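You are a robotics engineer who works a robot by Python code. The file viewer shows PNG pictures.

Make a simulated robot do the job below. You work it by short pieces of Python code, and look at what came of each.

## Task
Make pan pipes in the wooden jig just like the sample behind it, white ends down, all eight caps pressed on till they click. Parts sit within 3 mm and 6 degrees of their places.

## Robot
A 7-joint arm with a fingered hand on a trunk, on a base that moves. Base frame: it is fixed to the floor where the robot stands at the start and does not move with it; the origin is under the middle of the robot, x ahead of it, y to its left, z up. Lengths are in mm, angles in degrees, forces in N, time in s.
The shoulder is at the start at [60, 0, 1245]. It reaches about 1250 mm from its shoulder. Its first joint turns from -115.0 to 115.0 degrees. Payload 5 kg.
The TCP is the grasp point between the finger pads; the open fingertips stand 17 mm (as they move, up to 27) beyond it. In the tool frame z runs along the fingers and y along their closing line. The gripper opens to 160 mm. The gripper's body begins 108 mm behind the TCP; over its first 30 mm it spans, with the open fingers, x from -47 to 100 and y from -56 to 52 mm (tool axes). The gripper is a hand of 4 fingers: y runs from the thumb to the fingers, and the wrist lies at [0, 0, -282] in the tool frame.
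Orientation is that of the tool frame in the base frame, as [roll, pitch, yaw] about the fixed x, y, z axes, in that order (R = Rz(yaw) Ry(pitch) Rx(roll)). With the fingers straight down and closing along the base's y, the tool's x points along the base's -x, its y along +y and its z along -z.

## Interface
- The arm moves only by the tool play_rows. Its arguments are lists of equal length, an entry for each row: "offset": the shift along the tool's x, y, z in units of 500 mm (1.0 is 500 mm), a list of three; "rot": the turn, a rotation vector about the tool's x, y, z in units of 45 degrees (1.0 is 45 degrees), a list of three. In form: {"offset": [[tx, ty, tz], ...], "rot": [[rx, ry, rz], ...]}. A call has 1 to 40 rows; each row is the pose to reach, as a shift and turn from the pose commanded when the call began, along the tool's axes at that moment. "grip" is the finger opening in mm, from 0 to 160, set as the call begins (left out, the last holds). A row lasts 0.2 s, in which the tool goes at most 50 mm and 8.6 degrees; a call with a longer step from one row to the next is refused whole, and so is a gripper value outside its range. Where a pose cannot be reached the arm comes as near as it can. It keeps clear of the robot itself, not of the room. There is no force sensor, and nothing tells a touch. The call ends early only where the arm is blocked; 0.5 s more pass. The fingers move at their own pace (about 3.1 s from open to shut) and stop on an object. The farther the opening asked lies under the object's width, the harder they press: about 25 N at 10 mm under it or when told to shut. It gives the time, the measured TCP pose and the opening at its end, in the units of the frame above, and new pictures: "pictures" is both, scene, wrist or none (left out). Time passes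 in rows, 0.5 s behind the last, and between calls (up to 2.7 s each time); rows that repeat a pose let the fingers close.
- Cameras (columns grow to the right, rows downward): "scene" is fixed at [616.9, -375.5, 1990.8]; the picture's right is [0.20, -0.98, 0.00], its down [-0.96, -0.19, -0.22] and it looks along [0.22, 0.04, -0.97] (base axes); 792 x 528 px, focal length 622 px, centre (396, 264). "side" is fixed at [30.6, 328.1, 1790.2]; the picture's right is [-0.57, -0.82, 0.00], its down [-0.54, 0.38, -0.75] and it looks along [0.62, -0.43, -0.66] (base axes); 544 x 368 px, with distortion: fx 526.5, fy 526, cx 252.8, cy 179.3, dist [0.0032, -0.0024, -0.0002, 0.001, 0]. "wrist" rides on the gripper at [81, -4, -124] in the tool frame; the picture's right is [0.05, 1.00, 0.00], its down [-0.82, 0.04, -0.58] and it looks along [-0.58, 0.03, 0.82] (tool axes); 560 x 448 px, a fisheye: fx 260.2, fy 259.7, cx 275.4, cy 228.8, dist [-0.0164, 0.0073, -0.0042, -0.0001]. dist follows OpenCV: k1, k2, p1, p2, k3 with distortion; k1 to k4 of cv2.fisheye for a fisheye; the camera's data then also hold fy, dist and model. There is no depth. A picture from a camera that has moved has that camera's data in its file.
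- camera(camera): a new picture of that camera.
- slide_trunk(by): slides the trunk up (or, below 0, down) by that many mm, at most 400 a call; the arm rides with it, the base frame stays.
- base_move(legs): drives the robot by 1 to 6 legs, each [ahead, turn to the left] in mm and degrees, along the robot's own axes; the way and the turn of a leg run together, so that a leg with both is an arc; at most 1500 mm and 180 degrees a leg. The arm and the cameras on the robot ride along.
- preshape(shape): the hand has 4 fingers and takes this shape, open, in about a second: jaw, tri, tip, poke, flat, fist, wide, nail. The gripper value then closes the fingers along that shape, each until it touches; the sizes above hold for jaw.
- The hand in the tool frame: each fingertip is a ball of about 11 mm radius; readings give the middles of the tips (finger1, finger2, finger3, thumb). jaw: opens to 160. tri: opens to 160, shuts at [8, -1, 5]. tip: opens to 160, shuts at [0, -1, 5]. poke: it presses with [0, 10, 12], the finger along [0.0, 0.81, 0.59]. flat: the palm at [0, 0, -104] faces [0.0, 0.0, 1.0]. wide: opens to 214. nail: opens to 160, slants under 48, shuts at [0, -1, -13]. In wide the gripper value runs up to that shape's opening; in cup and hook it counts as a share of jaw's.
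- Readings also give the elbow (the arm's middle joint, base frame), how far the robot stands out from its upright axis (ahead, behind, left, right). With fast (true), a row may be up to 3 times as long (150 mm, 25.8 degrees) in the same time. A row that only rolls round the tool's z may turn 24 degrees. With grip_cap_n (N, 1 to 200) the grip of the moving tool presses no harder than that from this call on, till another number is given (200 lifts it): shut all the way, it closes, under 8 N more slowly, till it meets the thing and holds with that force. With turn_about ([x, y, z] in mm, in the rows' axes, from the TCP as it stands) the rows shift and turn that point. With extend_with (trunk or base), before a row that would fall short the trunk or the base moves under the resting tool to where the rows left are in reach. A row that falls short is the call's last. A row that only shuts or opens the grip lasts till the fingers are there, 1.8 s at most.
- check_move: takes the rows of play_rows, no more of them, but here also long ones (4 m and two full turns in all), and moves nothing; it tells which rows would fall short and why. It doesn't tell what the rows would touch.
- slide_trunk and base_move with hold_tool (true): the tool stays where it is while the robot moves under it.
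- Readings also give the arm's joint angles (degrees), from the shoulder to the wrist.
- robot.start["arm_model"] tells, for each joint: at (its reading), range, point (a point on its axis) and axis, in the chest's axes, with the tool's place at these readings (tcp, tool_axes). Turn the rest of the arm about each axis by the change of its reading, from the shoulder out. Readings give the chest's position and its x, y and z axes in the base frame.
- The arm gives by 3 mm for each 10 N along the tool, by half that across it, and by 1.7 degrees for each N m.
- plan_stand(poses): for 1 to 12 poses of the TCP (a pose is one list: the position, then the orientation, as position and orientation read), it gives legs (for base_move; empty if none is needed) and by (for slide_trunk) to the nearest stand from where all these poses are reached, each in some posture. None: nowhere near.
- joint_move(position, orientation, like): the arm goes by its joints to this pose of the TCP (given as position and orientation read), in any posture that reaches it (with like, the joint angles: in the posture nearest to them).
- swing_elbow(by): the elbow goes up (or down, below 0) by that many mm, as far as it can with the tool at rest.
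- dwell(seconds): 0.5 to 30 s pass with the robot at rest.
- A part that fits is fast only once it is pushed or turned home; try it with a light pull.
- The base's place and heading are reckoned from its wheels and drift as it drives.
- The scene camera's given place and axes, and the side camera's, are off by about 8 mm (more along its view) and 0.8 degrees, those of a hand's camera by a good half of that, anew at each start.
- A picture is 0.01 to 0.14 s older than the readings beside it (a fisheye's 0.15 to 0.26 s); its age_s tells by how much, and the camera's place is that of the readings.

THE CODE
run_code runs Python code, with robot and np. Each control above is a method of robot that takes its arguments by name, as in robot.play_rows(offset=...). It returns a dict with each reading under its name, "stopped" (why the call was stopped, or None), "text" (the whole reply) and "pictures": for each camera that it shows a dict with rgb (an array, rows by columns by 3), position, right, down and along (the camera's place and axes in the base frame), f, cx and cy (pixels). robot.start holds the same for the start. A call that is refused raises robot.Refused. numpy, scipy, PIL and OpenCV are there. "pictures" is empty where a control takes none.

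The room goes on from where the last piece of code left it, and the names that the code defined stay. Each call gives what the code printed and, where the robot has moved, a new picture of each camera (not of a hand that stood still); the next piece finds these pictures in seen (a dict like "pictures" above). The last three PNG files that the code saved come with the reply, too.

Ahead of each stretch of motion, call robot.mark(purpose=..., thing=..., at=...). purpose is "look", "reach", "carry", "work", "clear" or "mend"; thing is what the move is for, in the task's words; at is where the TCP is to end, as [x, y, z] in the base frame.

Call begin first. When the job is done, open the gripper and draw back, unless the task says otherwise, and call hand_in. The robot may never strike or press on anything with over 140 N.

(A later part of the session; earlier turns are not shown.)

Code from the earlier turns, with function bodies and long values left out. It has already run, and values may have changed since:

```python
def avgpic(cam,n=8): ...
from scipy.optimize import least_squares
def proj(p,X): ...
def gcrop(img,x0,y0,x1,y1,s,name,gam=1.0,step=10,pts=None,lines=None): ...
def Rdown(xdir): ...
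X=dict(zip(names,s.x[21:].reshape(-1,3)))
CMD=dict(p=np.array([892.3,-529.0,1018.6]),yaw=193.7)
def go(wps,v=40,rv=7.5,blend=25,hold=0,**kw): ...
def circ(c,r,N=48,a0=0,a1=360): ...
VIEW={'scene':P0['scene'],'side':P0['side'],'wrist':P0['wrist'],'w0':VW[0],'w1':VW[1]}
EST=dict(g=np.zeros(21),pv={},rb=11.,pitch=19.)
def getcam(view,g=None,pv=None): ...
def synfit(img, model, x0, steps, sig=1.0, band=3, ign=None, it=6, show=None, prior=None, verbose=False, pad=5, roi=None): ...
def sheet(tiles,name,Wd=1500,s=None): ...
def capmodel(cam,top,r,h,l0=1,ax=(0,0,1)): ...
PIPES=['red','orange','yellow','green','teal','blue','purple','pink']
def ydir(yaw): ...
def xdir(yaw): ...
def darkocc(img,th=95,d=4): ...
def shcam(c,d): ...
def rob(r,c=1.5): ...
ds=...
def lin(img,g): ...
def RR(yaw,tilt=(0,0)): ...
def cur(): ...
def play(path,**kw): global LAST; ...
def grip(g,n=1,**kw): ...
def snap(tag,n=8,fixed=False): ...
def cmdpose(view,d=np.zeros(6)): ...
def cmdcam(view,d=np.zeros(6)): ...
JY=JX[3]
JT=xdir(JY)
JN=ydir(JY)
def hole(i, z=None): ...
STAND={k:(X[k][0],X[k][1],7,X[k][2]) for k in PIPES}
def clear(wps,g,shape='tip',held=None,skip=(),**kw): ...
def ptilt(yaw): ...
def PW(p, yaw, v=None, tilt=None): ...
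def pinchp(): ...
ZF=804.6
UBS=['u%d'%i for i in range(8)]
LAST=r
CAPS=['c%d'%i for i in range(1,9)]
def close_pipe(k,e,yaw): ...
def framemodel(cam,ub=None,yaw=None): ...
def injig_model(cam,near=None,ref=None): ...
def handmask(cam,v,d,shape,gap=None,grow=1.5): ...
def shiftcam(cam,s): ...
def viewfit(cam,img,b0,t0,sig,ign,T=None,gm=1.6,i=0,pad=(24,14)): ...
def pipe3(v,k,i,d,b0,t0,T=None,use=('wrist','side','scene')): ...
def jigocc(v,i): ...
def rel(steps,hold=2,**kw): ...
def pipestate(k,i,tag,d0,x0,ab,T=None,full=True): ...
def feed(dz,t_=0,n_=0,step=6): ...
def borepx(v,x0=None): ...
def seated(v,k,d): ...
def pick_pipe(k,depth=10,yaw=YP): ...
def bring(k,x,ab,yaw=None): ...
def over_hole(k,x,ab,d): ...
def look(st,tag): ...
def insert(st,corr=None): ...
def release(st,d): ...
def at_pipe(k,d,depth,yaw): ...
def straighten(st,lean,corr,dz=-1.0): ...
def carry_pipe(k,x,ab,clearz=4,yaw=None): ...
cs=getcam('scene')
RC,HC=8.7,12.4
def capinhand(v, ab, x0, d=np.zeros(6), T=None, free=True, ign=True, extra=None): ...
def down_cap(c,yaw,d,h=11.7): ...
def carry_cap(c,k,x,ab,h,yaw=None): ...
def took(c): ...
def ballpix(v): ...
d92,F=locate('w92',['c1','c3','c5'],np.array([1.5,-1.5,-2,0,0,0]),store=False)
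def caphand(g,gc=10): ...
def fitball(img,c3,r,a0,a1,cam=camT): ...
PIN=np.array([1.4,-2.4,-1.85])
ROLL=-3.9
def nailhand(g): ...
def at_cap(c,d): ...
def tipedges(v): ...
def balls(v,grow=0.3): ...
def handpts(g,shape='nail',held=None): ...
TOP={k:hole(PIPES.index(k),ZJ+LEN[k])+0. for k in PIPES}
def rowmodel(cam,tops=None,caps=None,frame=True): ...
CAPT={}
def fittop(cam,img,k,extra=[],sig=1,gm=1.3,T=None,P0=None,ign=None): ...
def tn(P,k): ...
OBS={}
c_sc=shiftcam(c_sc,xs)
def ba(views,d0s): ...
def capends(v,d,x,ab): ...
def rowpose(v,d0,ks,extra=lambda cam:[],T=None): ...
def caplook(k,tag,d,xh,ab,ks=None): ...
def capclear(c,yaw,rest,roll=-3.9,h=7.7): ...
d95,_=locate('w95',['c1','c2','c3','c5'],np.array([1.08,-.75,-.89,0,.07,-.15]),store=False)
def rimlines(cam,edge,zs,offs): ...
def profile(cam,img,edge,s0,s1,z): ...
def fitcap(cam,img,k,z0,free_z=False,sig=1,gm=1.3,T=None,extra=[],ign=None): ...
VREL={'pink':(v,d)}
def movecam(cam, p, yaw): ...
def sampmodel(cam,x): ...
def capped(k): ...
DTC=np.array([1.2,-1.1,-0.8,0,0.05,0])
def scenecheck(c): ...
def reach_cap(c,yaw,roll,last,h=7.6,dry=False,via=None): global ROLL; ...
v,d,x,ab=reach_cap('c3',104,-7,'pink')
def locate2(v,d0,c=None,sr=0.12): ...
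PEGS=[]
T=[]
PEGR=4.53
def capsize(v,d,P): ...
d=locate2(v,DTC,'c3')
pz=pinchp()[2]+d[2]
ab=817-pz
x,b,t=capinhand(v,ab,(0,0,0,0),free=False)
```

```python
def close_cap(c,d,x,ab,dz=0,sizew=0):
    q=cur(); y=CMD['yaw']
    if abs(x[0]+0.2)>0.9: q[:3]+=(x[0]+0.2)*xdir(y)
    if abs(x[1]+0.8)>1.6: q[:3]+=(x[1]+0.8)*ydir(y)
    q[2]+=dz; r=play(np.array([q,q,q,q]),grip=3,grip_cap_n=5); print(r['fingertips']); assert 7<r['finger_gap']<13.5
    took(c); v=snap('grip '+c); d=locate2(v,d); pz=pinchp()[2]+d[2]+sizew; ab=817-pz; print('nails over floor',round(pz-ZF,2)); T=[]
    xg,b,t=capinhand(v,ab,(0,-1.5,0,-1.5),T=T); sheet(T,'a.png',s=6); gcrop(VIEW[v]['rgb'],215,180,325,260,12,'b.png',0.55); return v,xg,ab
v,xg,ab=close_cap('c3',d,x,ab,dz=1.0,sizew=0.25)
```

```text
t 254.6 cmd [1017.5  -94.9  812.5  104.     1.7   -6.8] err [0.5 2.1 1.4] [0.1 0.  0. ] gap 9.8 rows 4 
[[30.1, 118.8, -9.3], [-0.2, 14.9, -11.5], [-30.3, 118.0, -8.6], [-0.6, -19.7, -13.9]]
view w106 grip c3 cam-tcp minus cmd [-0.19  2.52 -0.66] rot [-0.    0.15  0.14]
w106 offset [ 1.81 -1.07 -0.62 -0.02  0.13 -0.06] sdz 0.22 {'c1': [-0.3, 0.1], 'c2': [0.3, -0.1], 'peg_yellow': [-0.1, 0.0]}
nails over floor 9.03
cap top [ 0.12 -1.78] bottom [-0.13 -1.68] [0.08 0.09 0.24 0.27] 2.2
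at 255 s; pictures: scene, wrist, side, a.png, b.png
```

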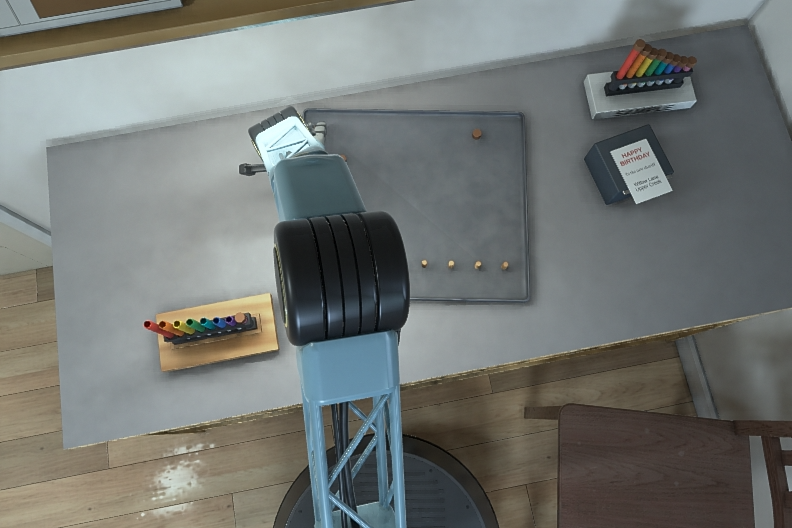

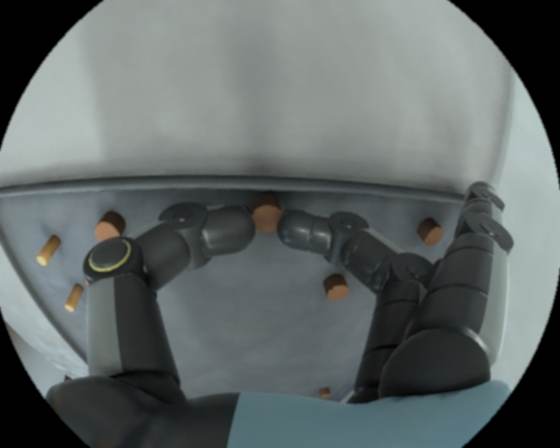

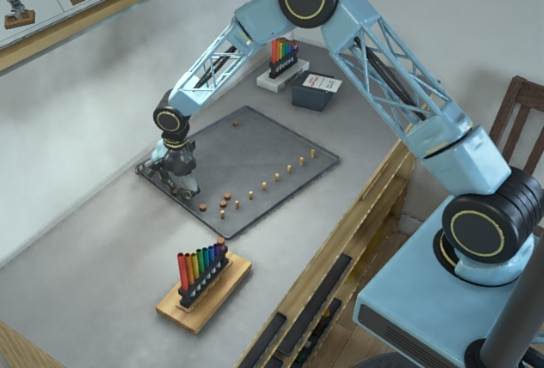

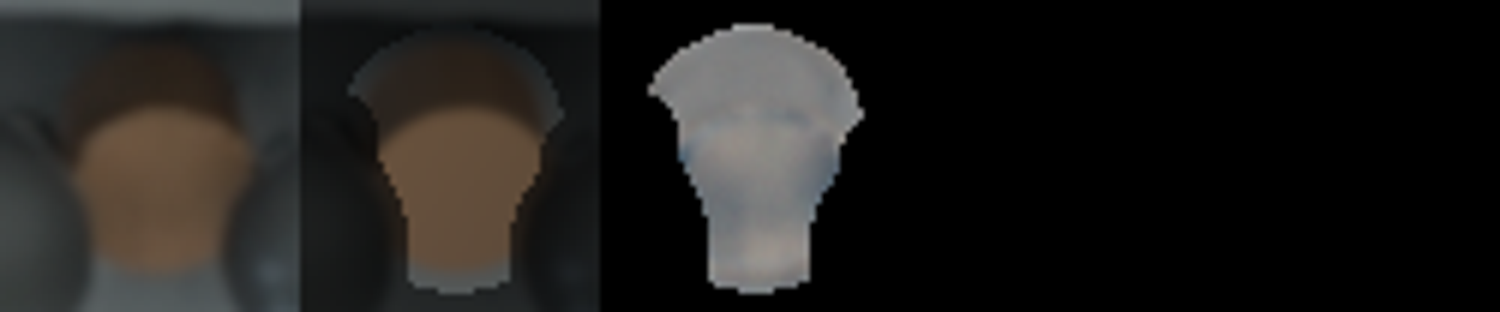

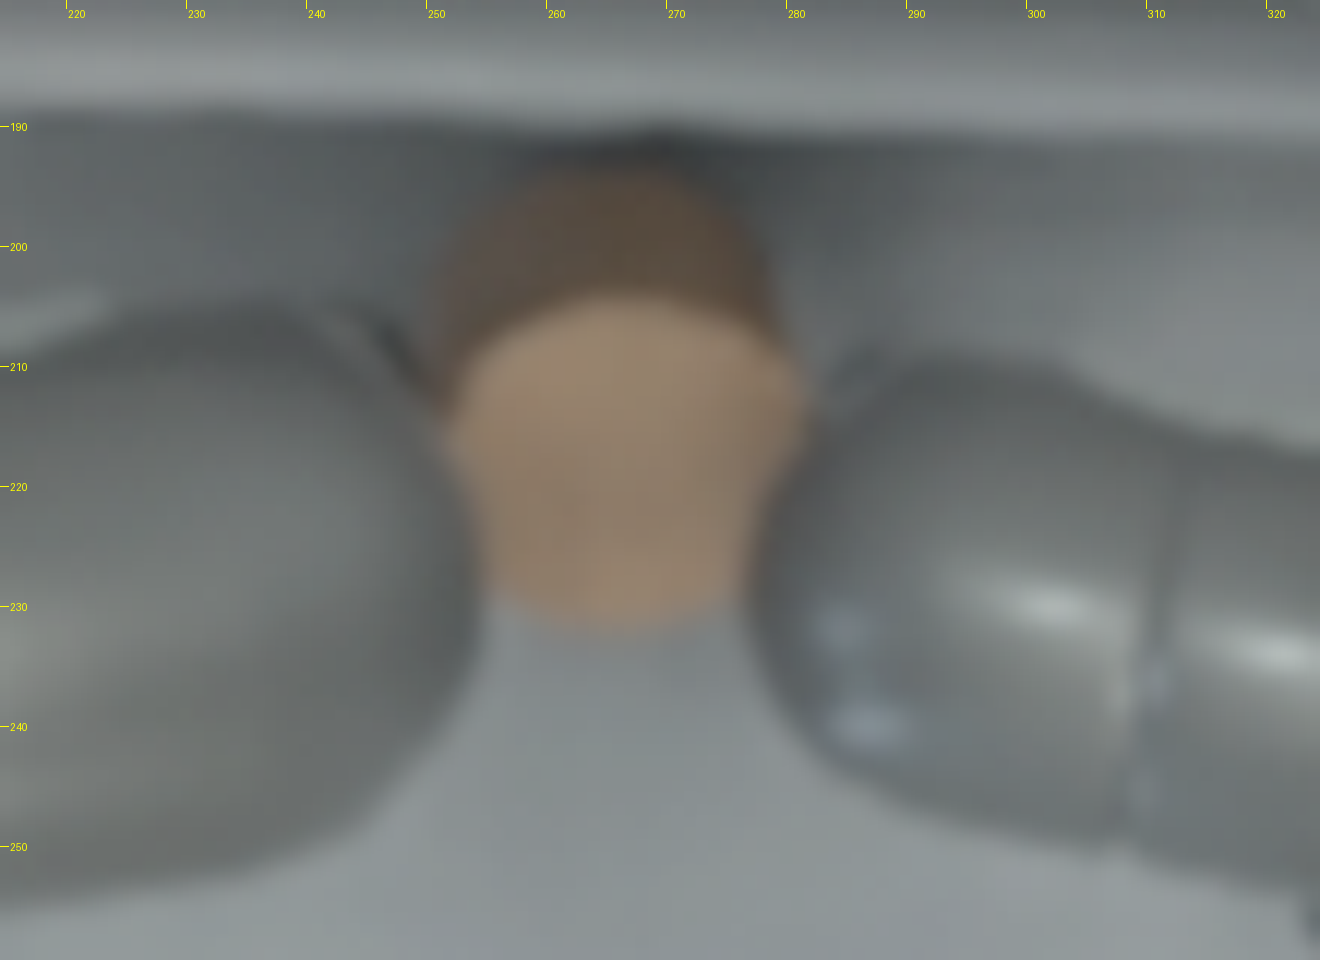

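```python
def scenetops(tag):
    img=avgpic('scene',8)['rgb']; o={}
    for k in PIPES:
        P=(fitcap(c_sc,img,k,3.3,sig=.45,gm=1.6) if k in CAPT else fittop(c_sc,img,k,sig=.45,gm=1.6))[0]; o[k]=tn(P,k)[:2].tolist()
    print('scene',o); return img
def carry_cap(k,xg,ab,h=4,yaw=None,via=None):
    yaw=JY if yaw is None else yaw; p0=pinchp(); y0=CMD['yaw']; dj=np.array([1.0,-0.7,0.2])
    hov=TOP[k]+[0,0,h]-Rdown(yaw)@[xg[2],xg[3],HC-ab]-dj
    Rp=RR(y0,ptilt(y0)); held=[np.r_[PIN+Rp.T@[xg[2],xg[3],s_-ab],8.7] for s_ in (4,8)]
    wp=[PW(p0+[0,0,30],y0,9)]+(via or [])+[PW(hov+JN*62-JT*40+[0,0,16],y0+(yaw-y0)*0.9,42),PW(hov+JN*10-JT*7+[0,0,16],yaw,22),PW(hov+[0,0,8],yaw,10),PW(hov,yaw,6)]
    i=PIPES.index(k); near=['J'+j for j in PIPES[max(0,i-1):i+2]]
    assert clear(wp,10,held=held,blend=16,skip=UBS+near+[j for j in STAND if j[0] in 'pc'])>4
    assert clear(wp,10,held=held,blend=16,skip=UBS+['J'+k]+[j for j in STAND if j[0] in 'pc'])>0.3
    robot.mark(purpose='carry',thing='cap',at=(wp[-1][0][:3]-[0,0,h+9]).tolist())
    go(wp,blend=16,hold=2); return np.r_[dj,0,0.1,0]
def capinhand(v,ab,x0,d=np.zeros(6),T=None,free=True,extra=None,front=None):
    cam=cmdcam(v,d); tp,tR=cmdpose(v,d); pp=tp+tR@PIN; M=Rdown(VIEW[v]['cmd'][1]); B_=balls(v)
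    def ends(x):
        t=pp+M@[x[0],x[1],-ab]; b=pp+M@([x[2],x[3],HC-ab] if free else [x[0],x[1],HC-ab]); return b,t
    def m(x):
        b,t=ends(x); return (extra or [])+capmodel(cam,t,RC,HC,1,(t-b)/np.linalg.norm(t-b))+(front or [])+B_
    uv=proj(cam,np.array(ends(np.array(x0,float)))); roi=(int(uv[:,0].min())-24,int(uv[:,1].min())-20,int(uv[:,0].max())+24,int(uv[:,1].max())+21)
    x,sd,rms=synfit(lin(VIEW[v]['rgb'],1.3),m,x0 if free else x0[:2],[.25]*(4 if free else 2),sig=1,show=T,band=3,it=14,roi=roi)
    b,t=ends(x); print('cap top',x[:2].round(2),'bottom',x[2:].round(2),sd.round(2),round(rms,1)); return x,b,t
def caplook(k,tag,d,xh,ab,ks=None):
    i=PIPES.index(k); v=snap(k+' cap '+tag,fixed=True); d=rowpose(v,d,PIPES[:i] if ks is None else ks); cam=cmdcam(v,d)
    b,t=capends(v,d,xh,ab); e=b-TOP[k]; e=np.array([e@JT,e@JN,e[2]]); print('MOUTH t,n,z',e.round(2),'gap',LAST['finger_gap'])
    M_=rowmodel(cam); front=[p for p in M_ if 80<=p[1]<80+8*i]
    T=[]; xc,b2,t2=capinhand(v,ab,xh,d=d,T=T,extra=M_,front=front); sheet(T,'a.png',s=6)
    gcrop(VIEW[v]['rgb'],230,160,305,265,9,'b.png',0.6); gcrop(VIEW[v]['side'],165,222,240,305,12,'c.png',0.7); return v,d,xc,e
SC1=scenetops('pink on')
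d=carry_cap('purple',xg,ab)
xh=np.array([0.05,-1.75,0.0,-1.7]); v,d,xc,e=caplook('purple','hover',d,xh,ab)
```

```text
scene {'red': [-1.1, 1.3], 'orange': [-0.27, 0.17], 'yellow': [0.46, 0.14], 'green': [0.35, 0.3], 'teal': [0.21, 0.82], 'blue': [0.5, -0.25], 'purple': [0.32, -0.16], 'pink': [0.54, 0.41]}
clearance {'Jteal': 21, 'Jgreen': 39, 'Jred': 48, 'wall': 55}
clearance {'Jblue': 4, 'Jpink': 9, 'Jteal': 21, 'Jgreen': 39}
t 258.2 cmd [713.4 -42.9 923.5 113.1   2.7  -6.4] err [-0.2  2.4  0.2] [ 0.  -0.1  0.1] gap 9.2 rows 17 
view w107 purple cap hover cam-tcp minus cmd [ 0.21  2.38 -0.49] rot [0.02 0.09 0.21]
pose [ 1.69 -0.72 -0.22 -0.02  0.03  0.29] jig [ 1.75 -0.95  0.01] {'yellow': [-0.0, -0.0], 'green': [-0.3, -0.0], 'teal': [0.2, 0.1], 'blue': [0.2, -0.1]}
MOUTH t,n,z [-0.17  0.6   3.58] gap 9.2
cap top [ 0.03 -1.38] bottom [ 0.3  -1.94] [0.13 0.1  0.2  0.11] 4.4
at 258 s; pictures: scene, wrist, side, a.png, b.png, c.png
```

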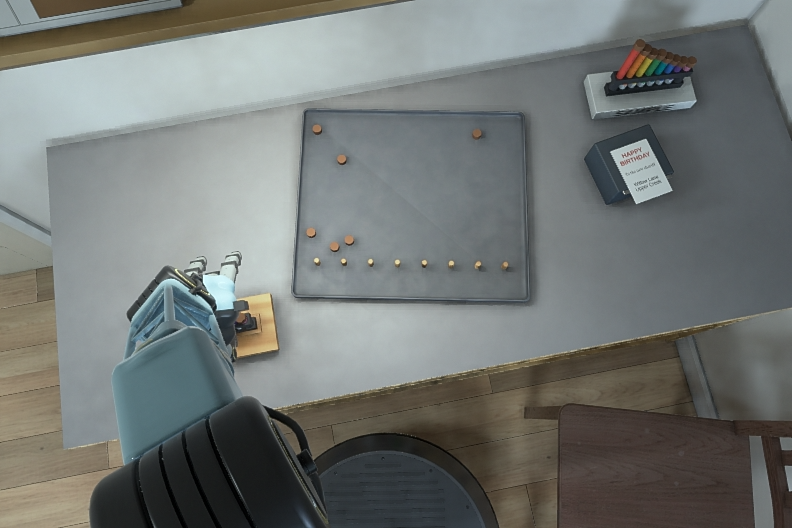

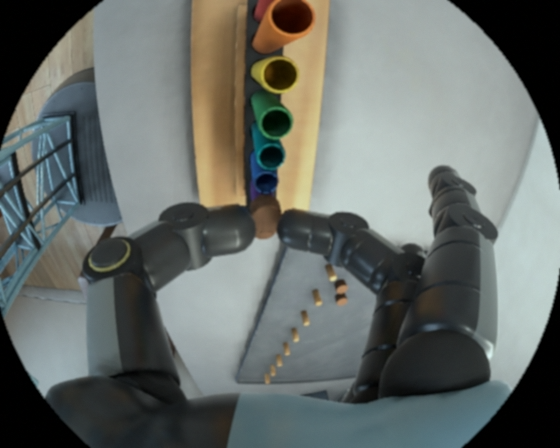

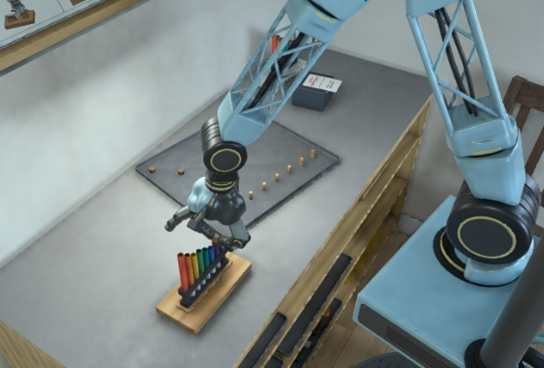

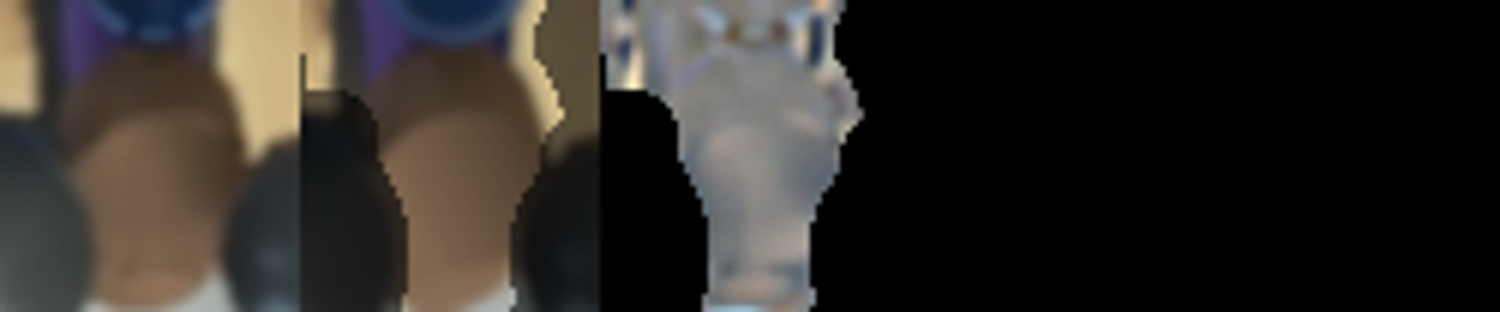

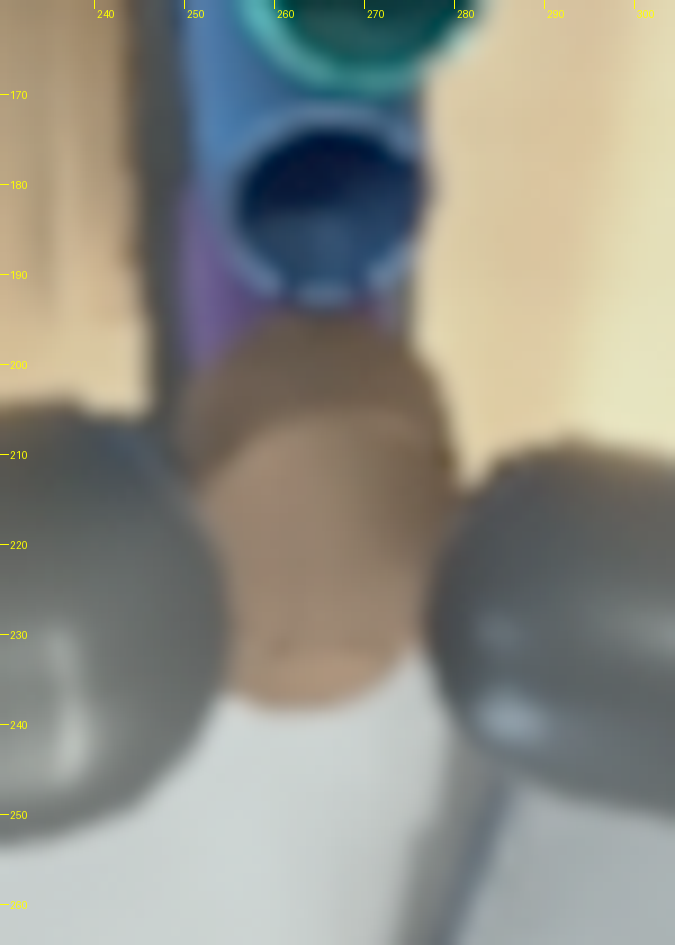

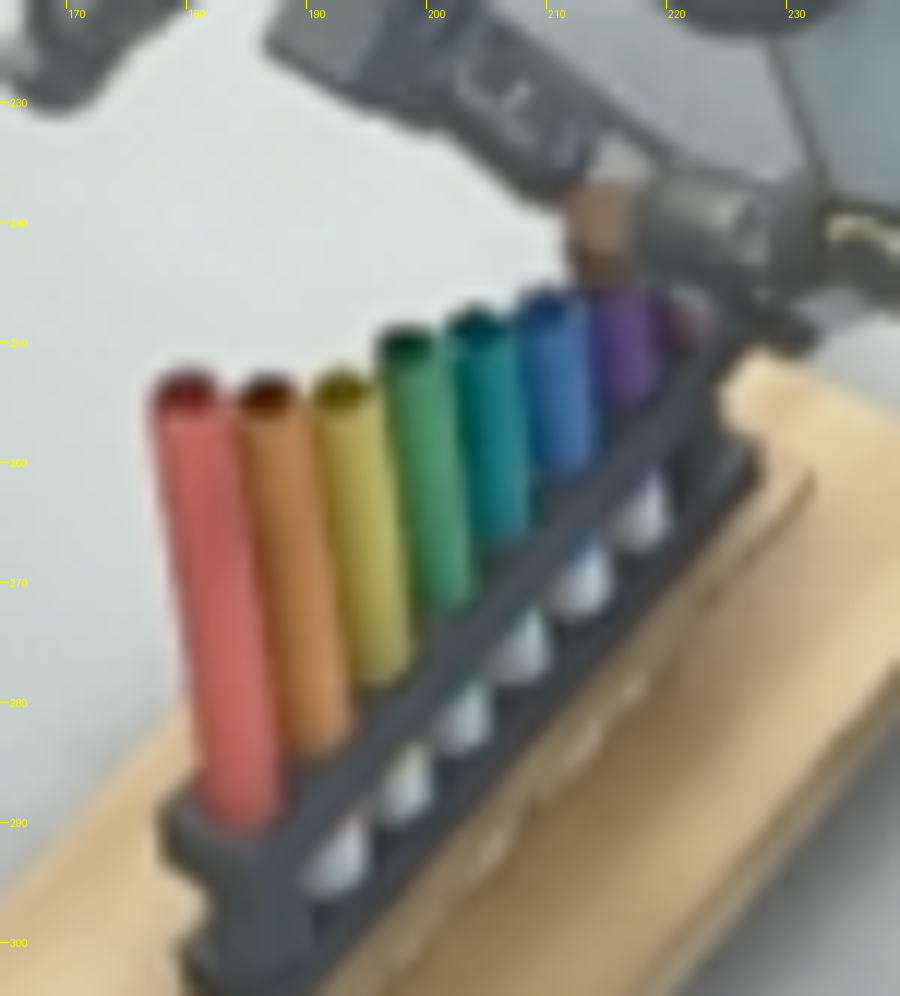

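```python
def start_cap(k,d,xh,ab,xc,e,corr):
    h=e[2]; robot.mark(purpose='work',thing='cap',at=(CMD['p']+corr[0]*JT+corr[1]*JN-[0,0,h+9]).tolist())
    rel([(*corr,-0.3*h),(*corr,-h+0.6),(*corr,-h-2),(*corr,-h-4.6)])
    v,d2,x2,e2=caplook(k,'started',d,xh,ab); ok=e2[2]<-3.1 and np.abs(x2[:2]-xc[:2]).max()<0.8; print('started' if ok else 'NOT SURE'); return ok,v,d2,x2,e2
def press_cap(k,d,xh,ab,e,over=9.5):
    dz=9.1+e[2]+over; c=(np.clip(-e[0],-.6,.6)*0.5,np.clip(-e[1],-.6,.6)*0.5); n=int(np.ceil(dz/3.2))
    rel([(*c,-dz*(j+1)/n) for j in range(n)],grip=0,grip_cap_n=30)
    return caplook(k,'pressed',d+[0,0,over-1,0,0,0],xh,ab)
def bandview(k,views):
    c2=shiftcam(shcam(getcam('side'),ds),(-0.1,0.4)); i=PIPES.index(k); u=proj(c2,hole(i,850))[0].round().astype(int); tl=[]
    for nm in views: a=VIEW[nm]['side'][u[1]-10:u[1]+9,u[0]-11:u[0]+11]; tl.append((255*(a/255.)**0.7).astype(np.uint8))
    a,b=[VIEW[nm]['side'][u[1]-10:u[1]+9,u[0]-11:u[0]+11].astype(float) for nm in views[-2:]]; b*=np.median(a)/np.median(b); tl.append(np.clip(128+3*(b-a),0,255).astype(np.uint8)); sheet(tl,'a.png',s=16)
    print('band brightening',(b-a)[5:12,8:15].mean().round(1))
ok,v,d,xc,e=start_cap('purple',d,xh,ab,xc,e,(0.15,-0.45))
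if ok:
    vp,dp,xp,ep=press_cap('purple',d,xh,ab,e); give=dp[2]-d[2]; print('arm gave',round(give,1),'mm')
    rel([(0,0,give*0.6),(0,0,give+1.5),(0,0,give+4),(0,0,give+7)],grip=0,grip_cap_n=10)
    v2,d2,x2,e2=caplook('purple','pulled',d,xh,ab); bandview('purple',[vp,v2])
```

```text
t 259.5 cmd [713.  -42.9 915.3 113.1   2.7  -6.4] err [-0.6  1.1  1.4] [-0.   0.   0.1] gap 9.2 rows 6 
view w108 purple cap started cam-tcp minus cmd [-0.7   1.49 -0.1 ] rot [0.07 0.01 0.17]
pose [ 1.11 -0.88  1.04 -0.05  0.02  0.35] jig [ 1.12 -0.94  0.92] {'yellow': [0.0, 0.0], 'green': [-0.4, -0.1], 'teal': [0.2, -0.1], 'blue': [0.3, 0.3]}
MOUTH t,n,z [ 0.05 -0.46 -3.33] gap 9.2
cap top [ 0.21 -1.48] bottom [ 0.81 -1.94] [0.12 0.1  0.28 0.1 ] 4.3
started
t 261.0 cmd [713.2 -42.9 900.  113.1   2.7  -6.4] err [0.7 4.2 9.7] [ 0.2 -0.1  0.3] gap 9.8 rows 7 
view w109 purple cap pressed cam-tcp minus cmd [0.91 4.12 8.31] rot [ 0.15 -0.05  0.19]
pose [ 1.85  0.4   9.62 -0.   -0.01  0.48] jig [2.04 0.87 9.54] {'yellow': [-0.1, 0.0], 'green': [-0.4, -0.1], 'teal': [0.5, -0.0], 'blue': [0.2, 0.2]}
MOUTH t,n,z [  0.91   0.96 -10.02] gap 9.8
cap top [-1.37 -1.38] bottom [-1.44 -1.03] [0.2  0.15 0.35 0.16] 5.0
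arm gave 8.6 mm
t 262.3 cmd [713.2 -42.9 915.6 113.1   2.7  -6.4] err [1.4 2.9 0.7] [-0.   0.1  0.1] gap 7.4 rows 6 
view w110 purple cap pulled cam-tcp minus cmd [-0.26  2.48 -0.6 ] rot [-0.03  0.    0.13]
pose [ 2.31 -0.72  1.01  0.03  0.06  0.3 ] jig [1.82 0.77 1.06] {'yellow': [0.0, 0.1], 'green': [-0.2, 0.1], 'teal': [-0.1, -0.0], 'blue': [0.3, -0.0]}
MOUTH t,n,z [-0.29  0.94 -3.06] gap 7.4
cap top [ 0.8  -1.63] bottom [ 1.83 -2.62] [0.14 0.1  0.32 0.15] 4.5
band brightening 7.3
at 262 s; pictures: scene, wrist, side, b.png, c.png, a.png
```

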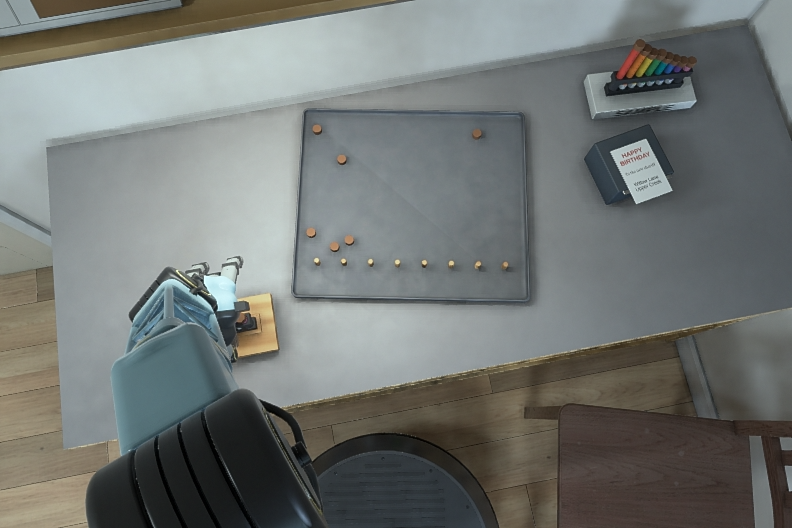

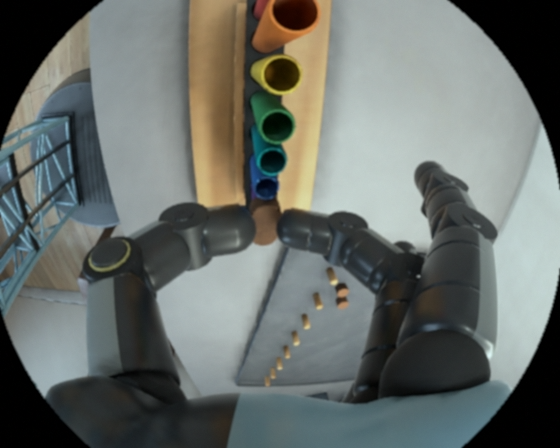

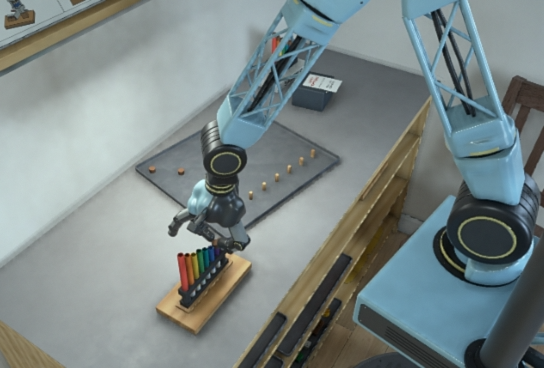

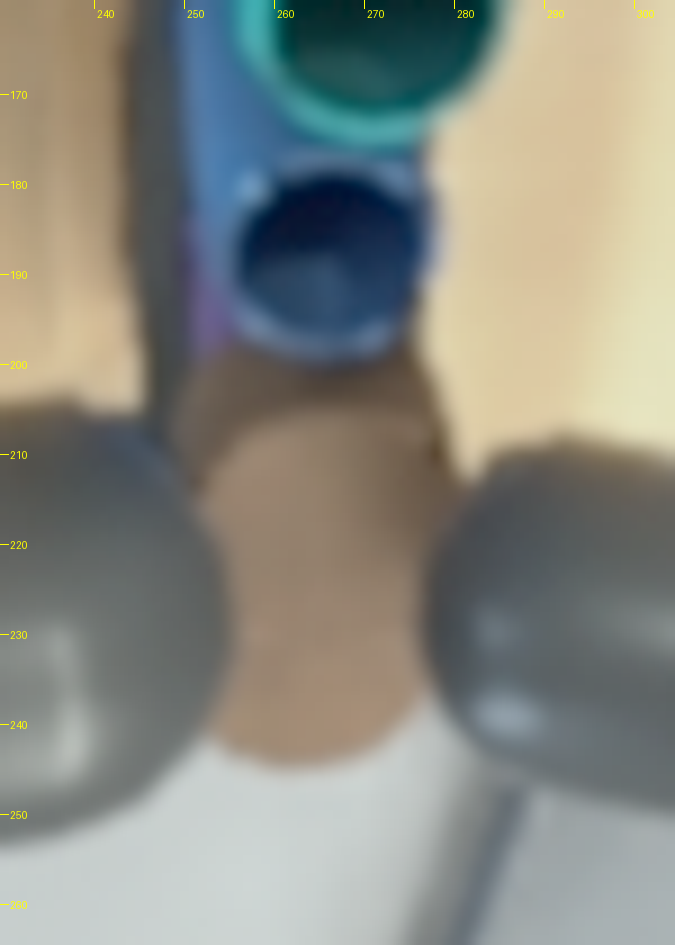

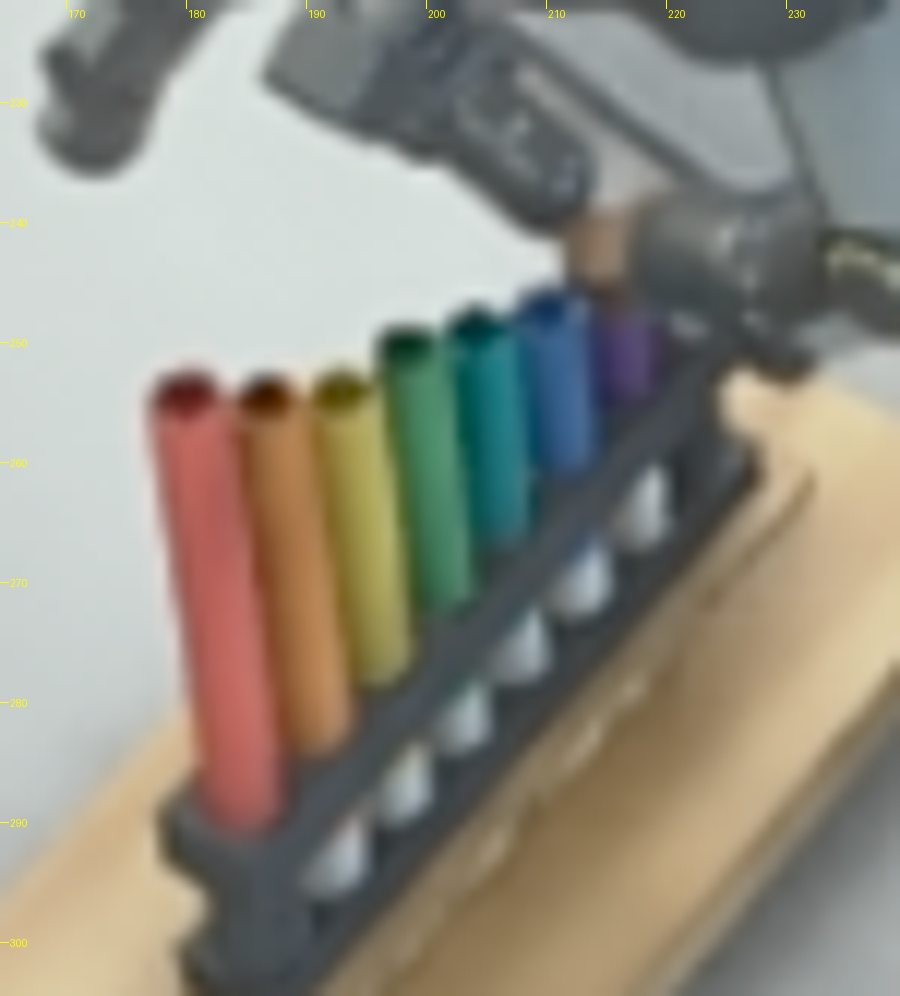

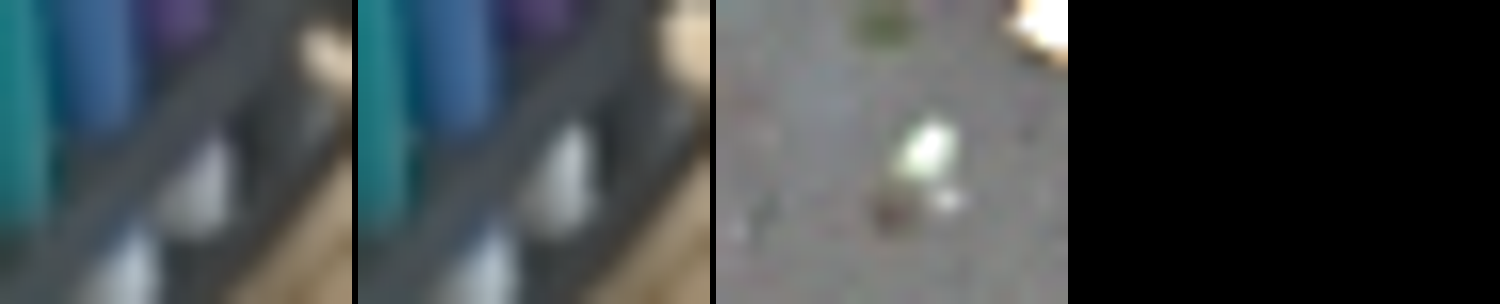

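```python
def letgo(k,d,down=6.5):
    robot.mark(purpose='clear',thing='cap',at=(CMD['p']-[0,0,down]).tolist())
    rel([(0,0,-down*0.55),(0,0,-down)],hold=0); grip(23,1)
    i=PIPES.index(k); v=snap(k+' cap released',fixed=True); d=rowpose(v,d,PIPES[:i]); cam=cmdcam(v,d); T=[]
    P,uv,sd,rms=fitcap(cam,VIEW[v]['rgb'],k,3.3,T=T); OBS[v,'cap '+k]=uv; print(k,'cap if home',tn(P,k),sd.round(2),round(rms,1)); CAPT[k]=P; VREL[k]=(v,d); capped(k); sheet(T,'c.png',s=6)
    if i: P,uv,sd,rms=fittop(cam,VIEW[v]['rgb'],PIPES[i-1]); print('next pipe',tn(P,PIPES[i-1]),'was',tn(TOP[PIPES[i-1]],PIPES[i-1]))
    return v,d
def at_cap(c,d):
    v=snap('at '+c); d=locate2(v,d,c); pz=pinchp()[2]+d[2]; ab=817-pz; T=[]
    x,b,t=capinhand(v,ab,(0,0,0,0),T=T,free=False); print('nails over floor',round(pz-ZF,2),'size says',round(pz-ZF+capsize(v,d,X[c])[1]-0.3,2)); sheet(T,'a.png',s=6); return v,d,x,ab
v,d=letgo('purple',d2)
for y_ in (50,56,62,104,110,116): print(y_,[np.round(capclear('c2',y_,CAPS,ro)[0],1) for ro in(-3.9,-5.5,-7,-8.5)])
```

```text
t 263.2 cmd [713.2 -42.9 909.1 113.1   2.7  -6.4] err [0.8 3.1 1.6] [-0.   0.   0.2] gap 7.4 rows 2 
t 265.0 cmd [713.2 -42.9 909.1 113.1   2.7  -6.4] err [ 0.1  2.9 -0.4] [-0.   0.   0.1] gap 23.8 rows 1 
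view w111 purple cap released cam-tcp minus cmd [0.43 1.23 0.19] rot [-0.07  0.08  0.17]
pose [ 1.42 -0.83  0.72 -0.03  0.04  0.32] jig [ 1.49 -0.55  0.84] {'yellow': [-0.1, 0.0], 'green': [-0.2, -0.0], 'teal': [0.4, -0.1], 'blue': [-0.1, 0.1]}
purple cap if home [-0.59  0.37  4.  ] [0.06 0.04] 4.9
next pipe [0.59 0.09 0.7 ] was [0.56 0.06 0.7 ]
50 [np.float64(5.2), np.float64(7.2), np.float64(9.0), np.float64(10.6)]
56 [np.float64(0.2), np.float64(2.1), np.float64(3.9), np.float64(6.0)]
62 [np.float64(-3.9), np.float64(-1.8), np.float64(0.5), np.float64(3.0)]
104 [np.float64(-7.5), np.float64(-4.5), np.float64(-1.7), np.float64(1.1)]
110 [np.float64(-7.6), np.float64(-4.6), np.float64(-1.8), np.float64(0.9)]
116 [np.float64(-7.6), np.float64(-4.6), np.float64(-1.8), np.float64(0.9)]
at 265 s; pictures: scene, wrist, side, c.png
```

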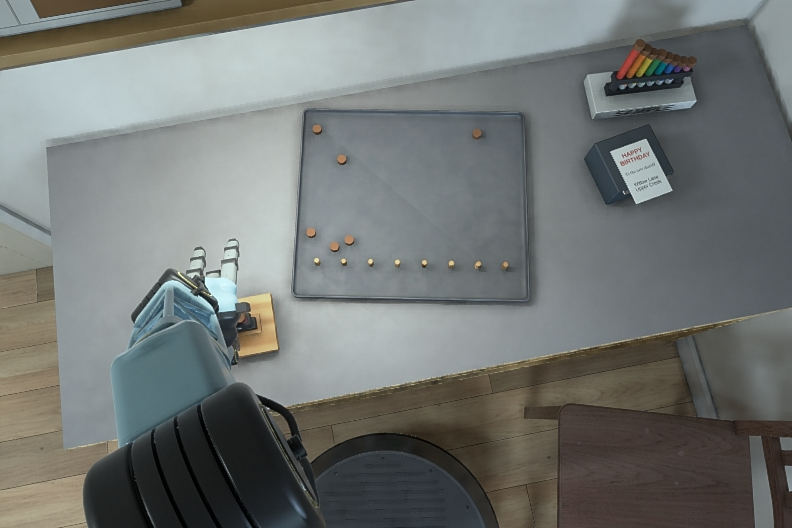

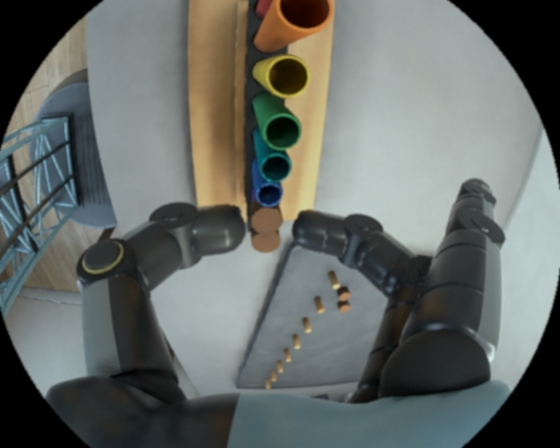

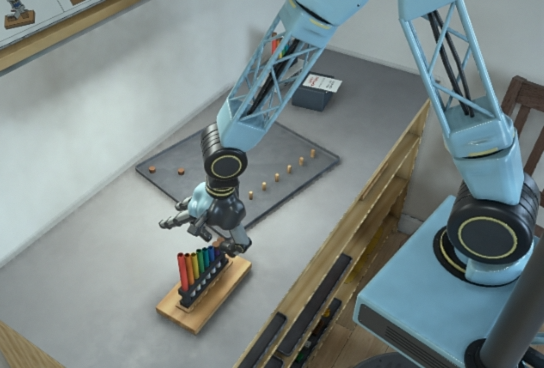

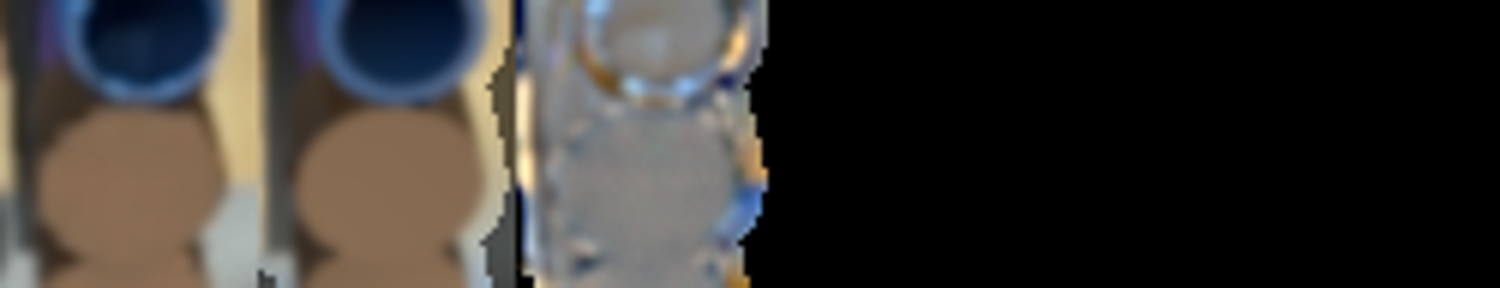

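```python
def get_cap(c,yaw,roll,last,via=None):
    v,d,x,ab=reach_cap(c,yaw,roll,last,via=via); h=HC-ab
    assert np.abs(x).max()<3 and 4.5<h<10.5
    dz=0 if 6.7<h<8.8 else (7.0-h if h<7 else 8.0-h)
    return close_cap(c,d,x,ab,dz=dz)
v,xg,ab=get_cap('c2',108,-7,'purple')
```

```text
c2 unchanged in scene picture 1.0
clearance {'Jblue': 9, 'Jpink': 10, 'wall': 12, 'Jteal': 24}
clearance {'Jpurple': 3, 'c2': 5, 'Jblue': 9, 'Jpink': 10}
t 268.5 cmd [1086.9 -147.8  811.5  108.     2.2   -6.7] err [ 1.   2.2 -0.3] [ 0.1 -0.1 -0. ] gap 23.8 rows 17 
view w112 at c2 cam-tcp minus cmd [ 0.78  2.83 -0.  ] rot [ 0.07 -0.08  0.08]
w112 offset [ 2.19 -1.26 -1.52  0.    0.07 -0.09] sdz 0.23 {'c1': [-0.0, 0.1], 'c2': [-0.0, -0.2], 'c6': [-0.0, 0.1]}
cap top [ 0.32 -0.94] bottom [] [0.05 0.05] 2.1
nails over floor 6.88 size says 7.12
t 270.4 cmd [1086.9 -147.8  811.5  108.     2.2   -6.7] err [-0.8  2.1  0.9] [ 0.1 -0.1 -0. ] gap 11.0 rows 4 
[[30.0, 103.6, 0.3], [0.4, 14.7, -12.3], [-30.2, 103.7, 0.1], [0.4, -18.4, -14.6]]
view w113 grip c2 cam-tcp minus cmd [ 0.23  0.7  -1.49] rot [0.09 0.01 0.12]
w113 offset [ 2.31 -1.17 -1.42  0.01  0.03 -0.12] sdz 0.29 {'c1': [-0.0, 0.0], 'c6': [0.0, -0.0]}
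nails over floor 6.98
cap top [ 0.61 -2.05] bottom [ 0.51 -1.6 ] [0.07 0.1  0.16 0.16] 2.3
at 270 s; pictures: scene, wrist, side, a.png, b.png
```

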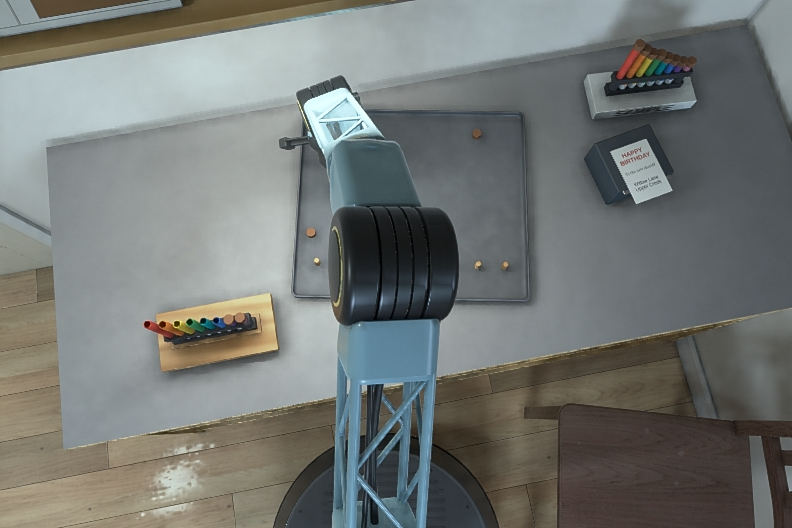

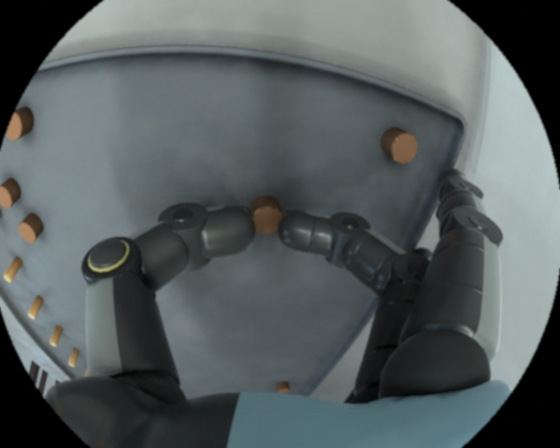

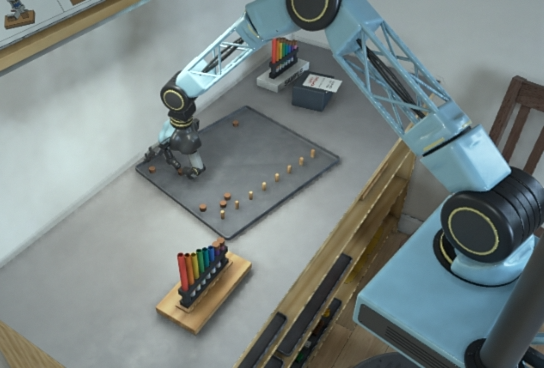

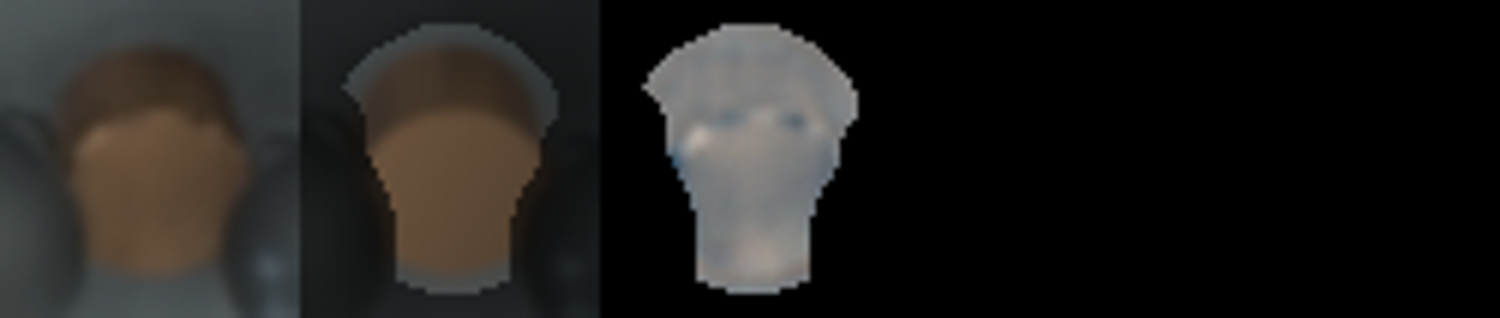

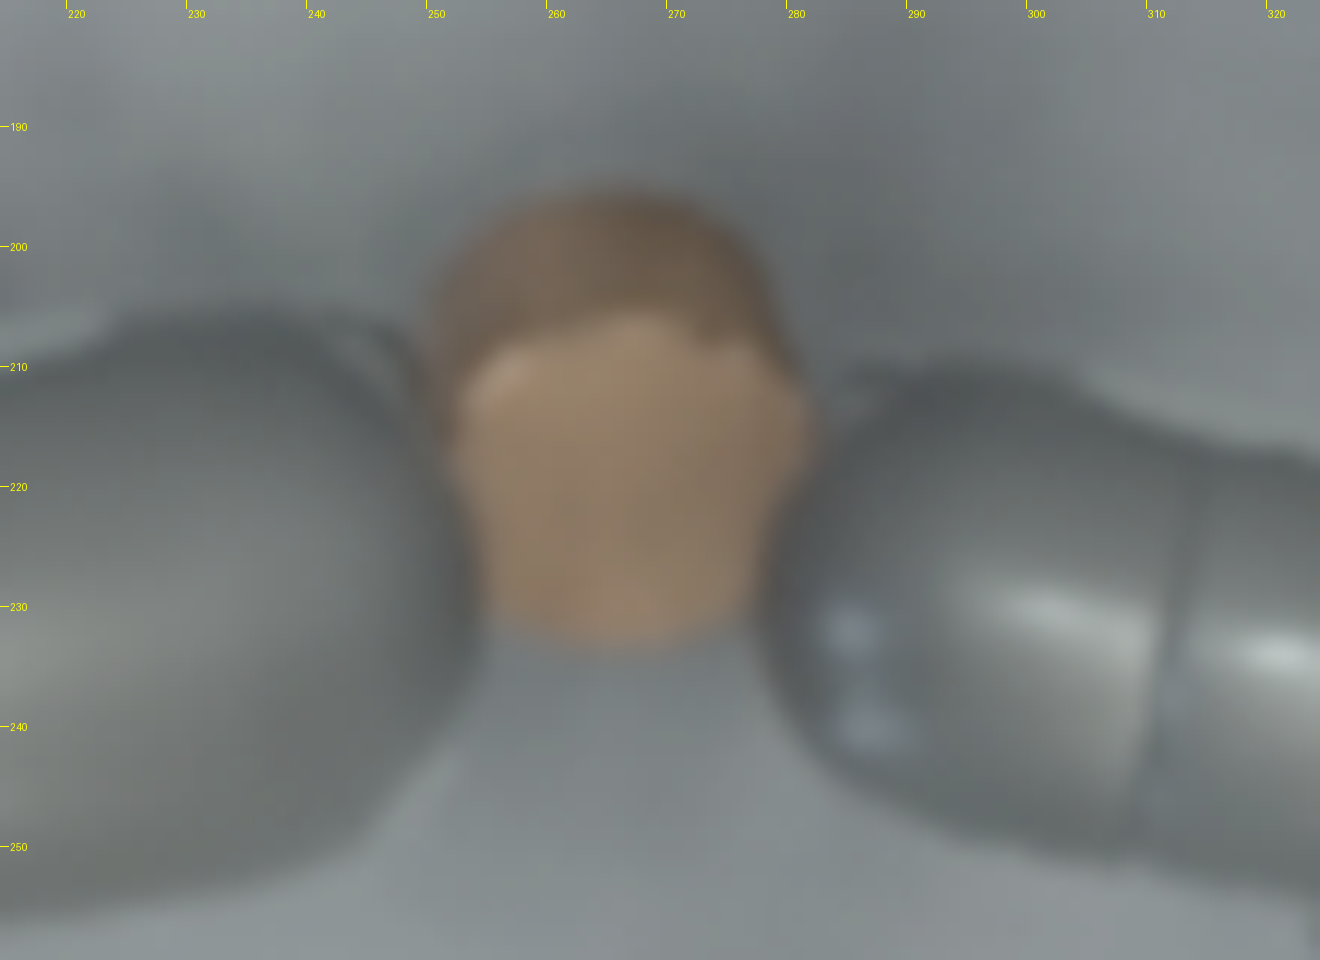

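```python
def carry_cap(k,xg,ab,h=4,yaw=None,via=None,lift=30):
    yaw=JY if yaw is None else yaw; p0=pinchp(); y0=CMD['yaw']; dj=np.array([1.3,-0.8,0.2])
    hov=TOP[k]+[0,0,h]-Rdown(yaw)@[xg[2],xg[3],HC-ab]-dj
    Rp=RR(y0,ptilt(y0)); held=[np.r_[PIN+Rp.T@[xg[2],xg[3],s_-ab],8.7] for s_ in (4,8)]
    wp=([PW(p0+[0,0,lift],y0,9)] if lift else [PW(p0+[-14,4,24],y0,26)])+(via or [])+[PW(hov+JN*62-JT*40+[0,0,16],y0+(yaw-y0)*0.9,42),PW(hov+JN*10-JT*7+[0,0,16],yaw,22),PW(hov+[0,0,8],yaw,10),PW(hov,yaw,6)]
    i=PIPES.index(k); near=['J'+j for j in PIPES[max(0,i-1):i+2]]
    assert clear(wp,10,held=held,blend=16,skip=UBS+near+[j for j in STAND if j[0] in 'pc'])>4
    assert clear(wp,10,held=held,blend=16,skip=UBS+['J'+k]+[j for j in STAND if j[0] in 'pc'])>0.3
    robot.mark(purpose='carry',thing='cap',at=(wp[-1][0][:3]-[0,0,h+9]).tolist())
    go(wp,blend=16,hold=2); return np.r_[dj,0,0.05,0.2]
scenetops('')
robot.mark(purpose='carry',thing='cap',at=(TOP['blue']+[0,0,0]).tolist())
rel([(0,0,5),(0,0,13),(0,0,21)],hold=1); v=snap('cap lifted',4); xl,b,t=capinhand(v,ab,xg); print(LAST['finger_gap'])
assert np.abs(xl-xg).max()<1.3
d=carry_cap('blue',xg,ab,lift=0)
xh=np.array([0.55,xl[1],0.55,xl[3]]); v,d,xc,e=caplook('blue','hover',d,xh,ab)
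```

```text
scene {'red': [-1.01, 1.26], 'orange': [-0.44, 0.05], 'yellow': [0.47, 0.11], 'green': [0.29, 0.22], 'teal': [0.26, 0.69], 'blue': [0.49, -0.21], 'purple': [0.15, -0.09], 'pink': [0.56, 0.41]}
t 271.6 cmd [1086.9 -147.8  832.5  108.     2.2   -6.7] err [0.  2.7 0. ] [ 0.2 -0.  -0. ] gap 10.1 rows 4 
view w114 cap lifted cam-tcp minus cmd [ 0.84  3.11 -1.28] rot [ 0.2  -0.06  0.09]
cap top [ 0.84 -1.62] bottom [ 0.69 -1.61] [0.08 0.1  0.09 0.09] 2.2
10.1
clearance {'wall': 12, 'Jgreen': 21, 'Jpink': 27, 'Jyellow': 39}
clearance {'Jteal': 4, 'Jpurple': 11, 'wall': 12, 'Jgreen': 21}
t 275.1 cmd [705.6 -25.7 932.1 113.1   2.7  -6.4] err [-0.5  1.6  0.9] [ 0.   0.2 -0.2] gap 10.0 rows 17 
view w115 blue cap hover cam-tcp minus cmd [-0.36  2.35 -0.2 ] rot [-0.02  0.16 -0.05]
pose [ 1.51 -0.57  1.05 -0.08  0.02  0.03] jig [ 1.59 -0.83  0.19] {'orange': [0.0, -0.0], 'yellow': [-0.1, -0.0], 'green': [-0.4, -0.5], 'teal': [0.5, 0.7]}
MOUTH t,n,z [0.16 0.28 4.85] gap 10.0
cap top [ 0.83 -1.33] bottom [ 1.16 -1.97] [0.1  0.09 0.11 0.07] 3.9
at 275 s; pictures: scene, wrist, side, a.png, b.png, c.png
```

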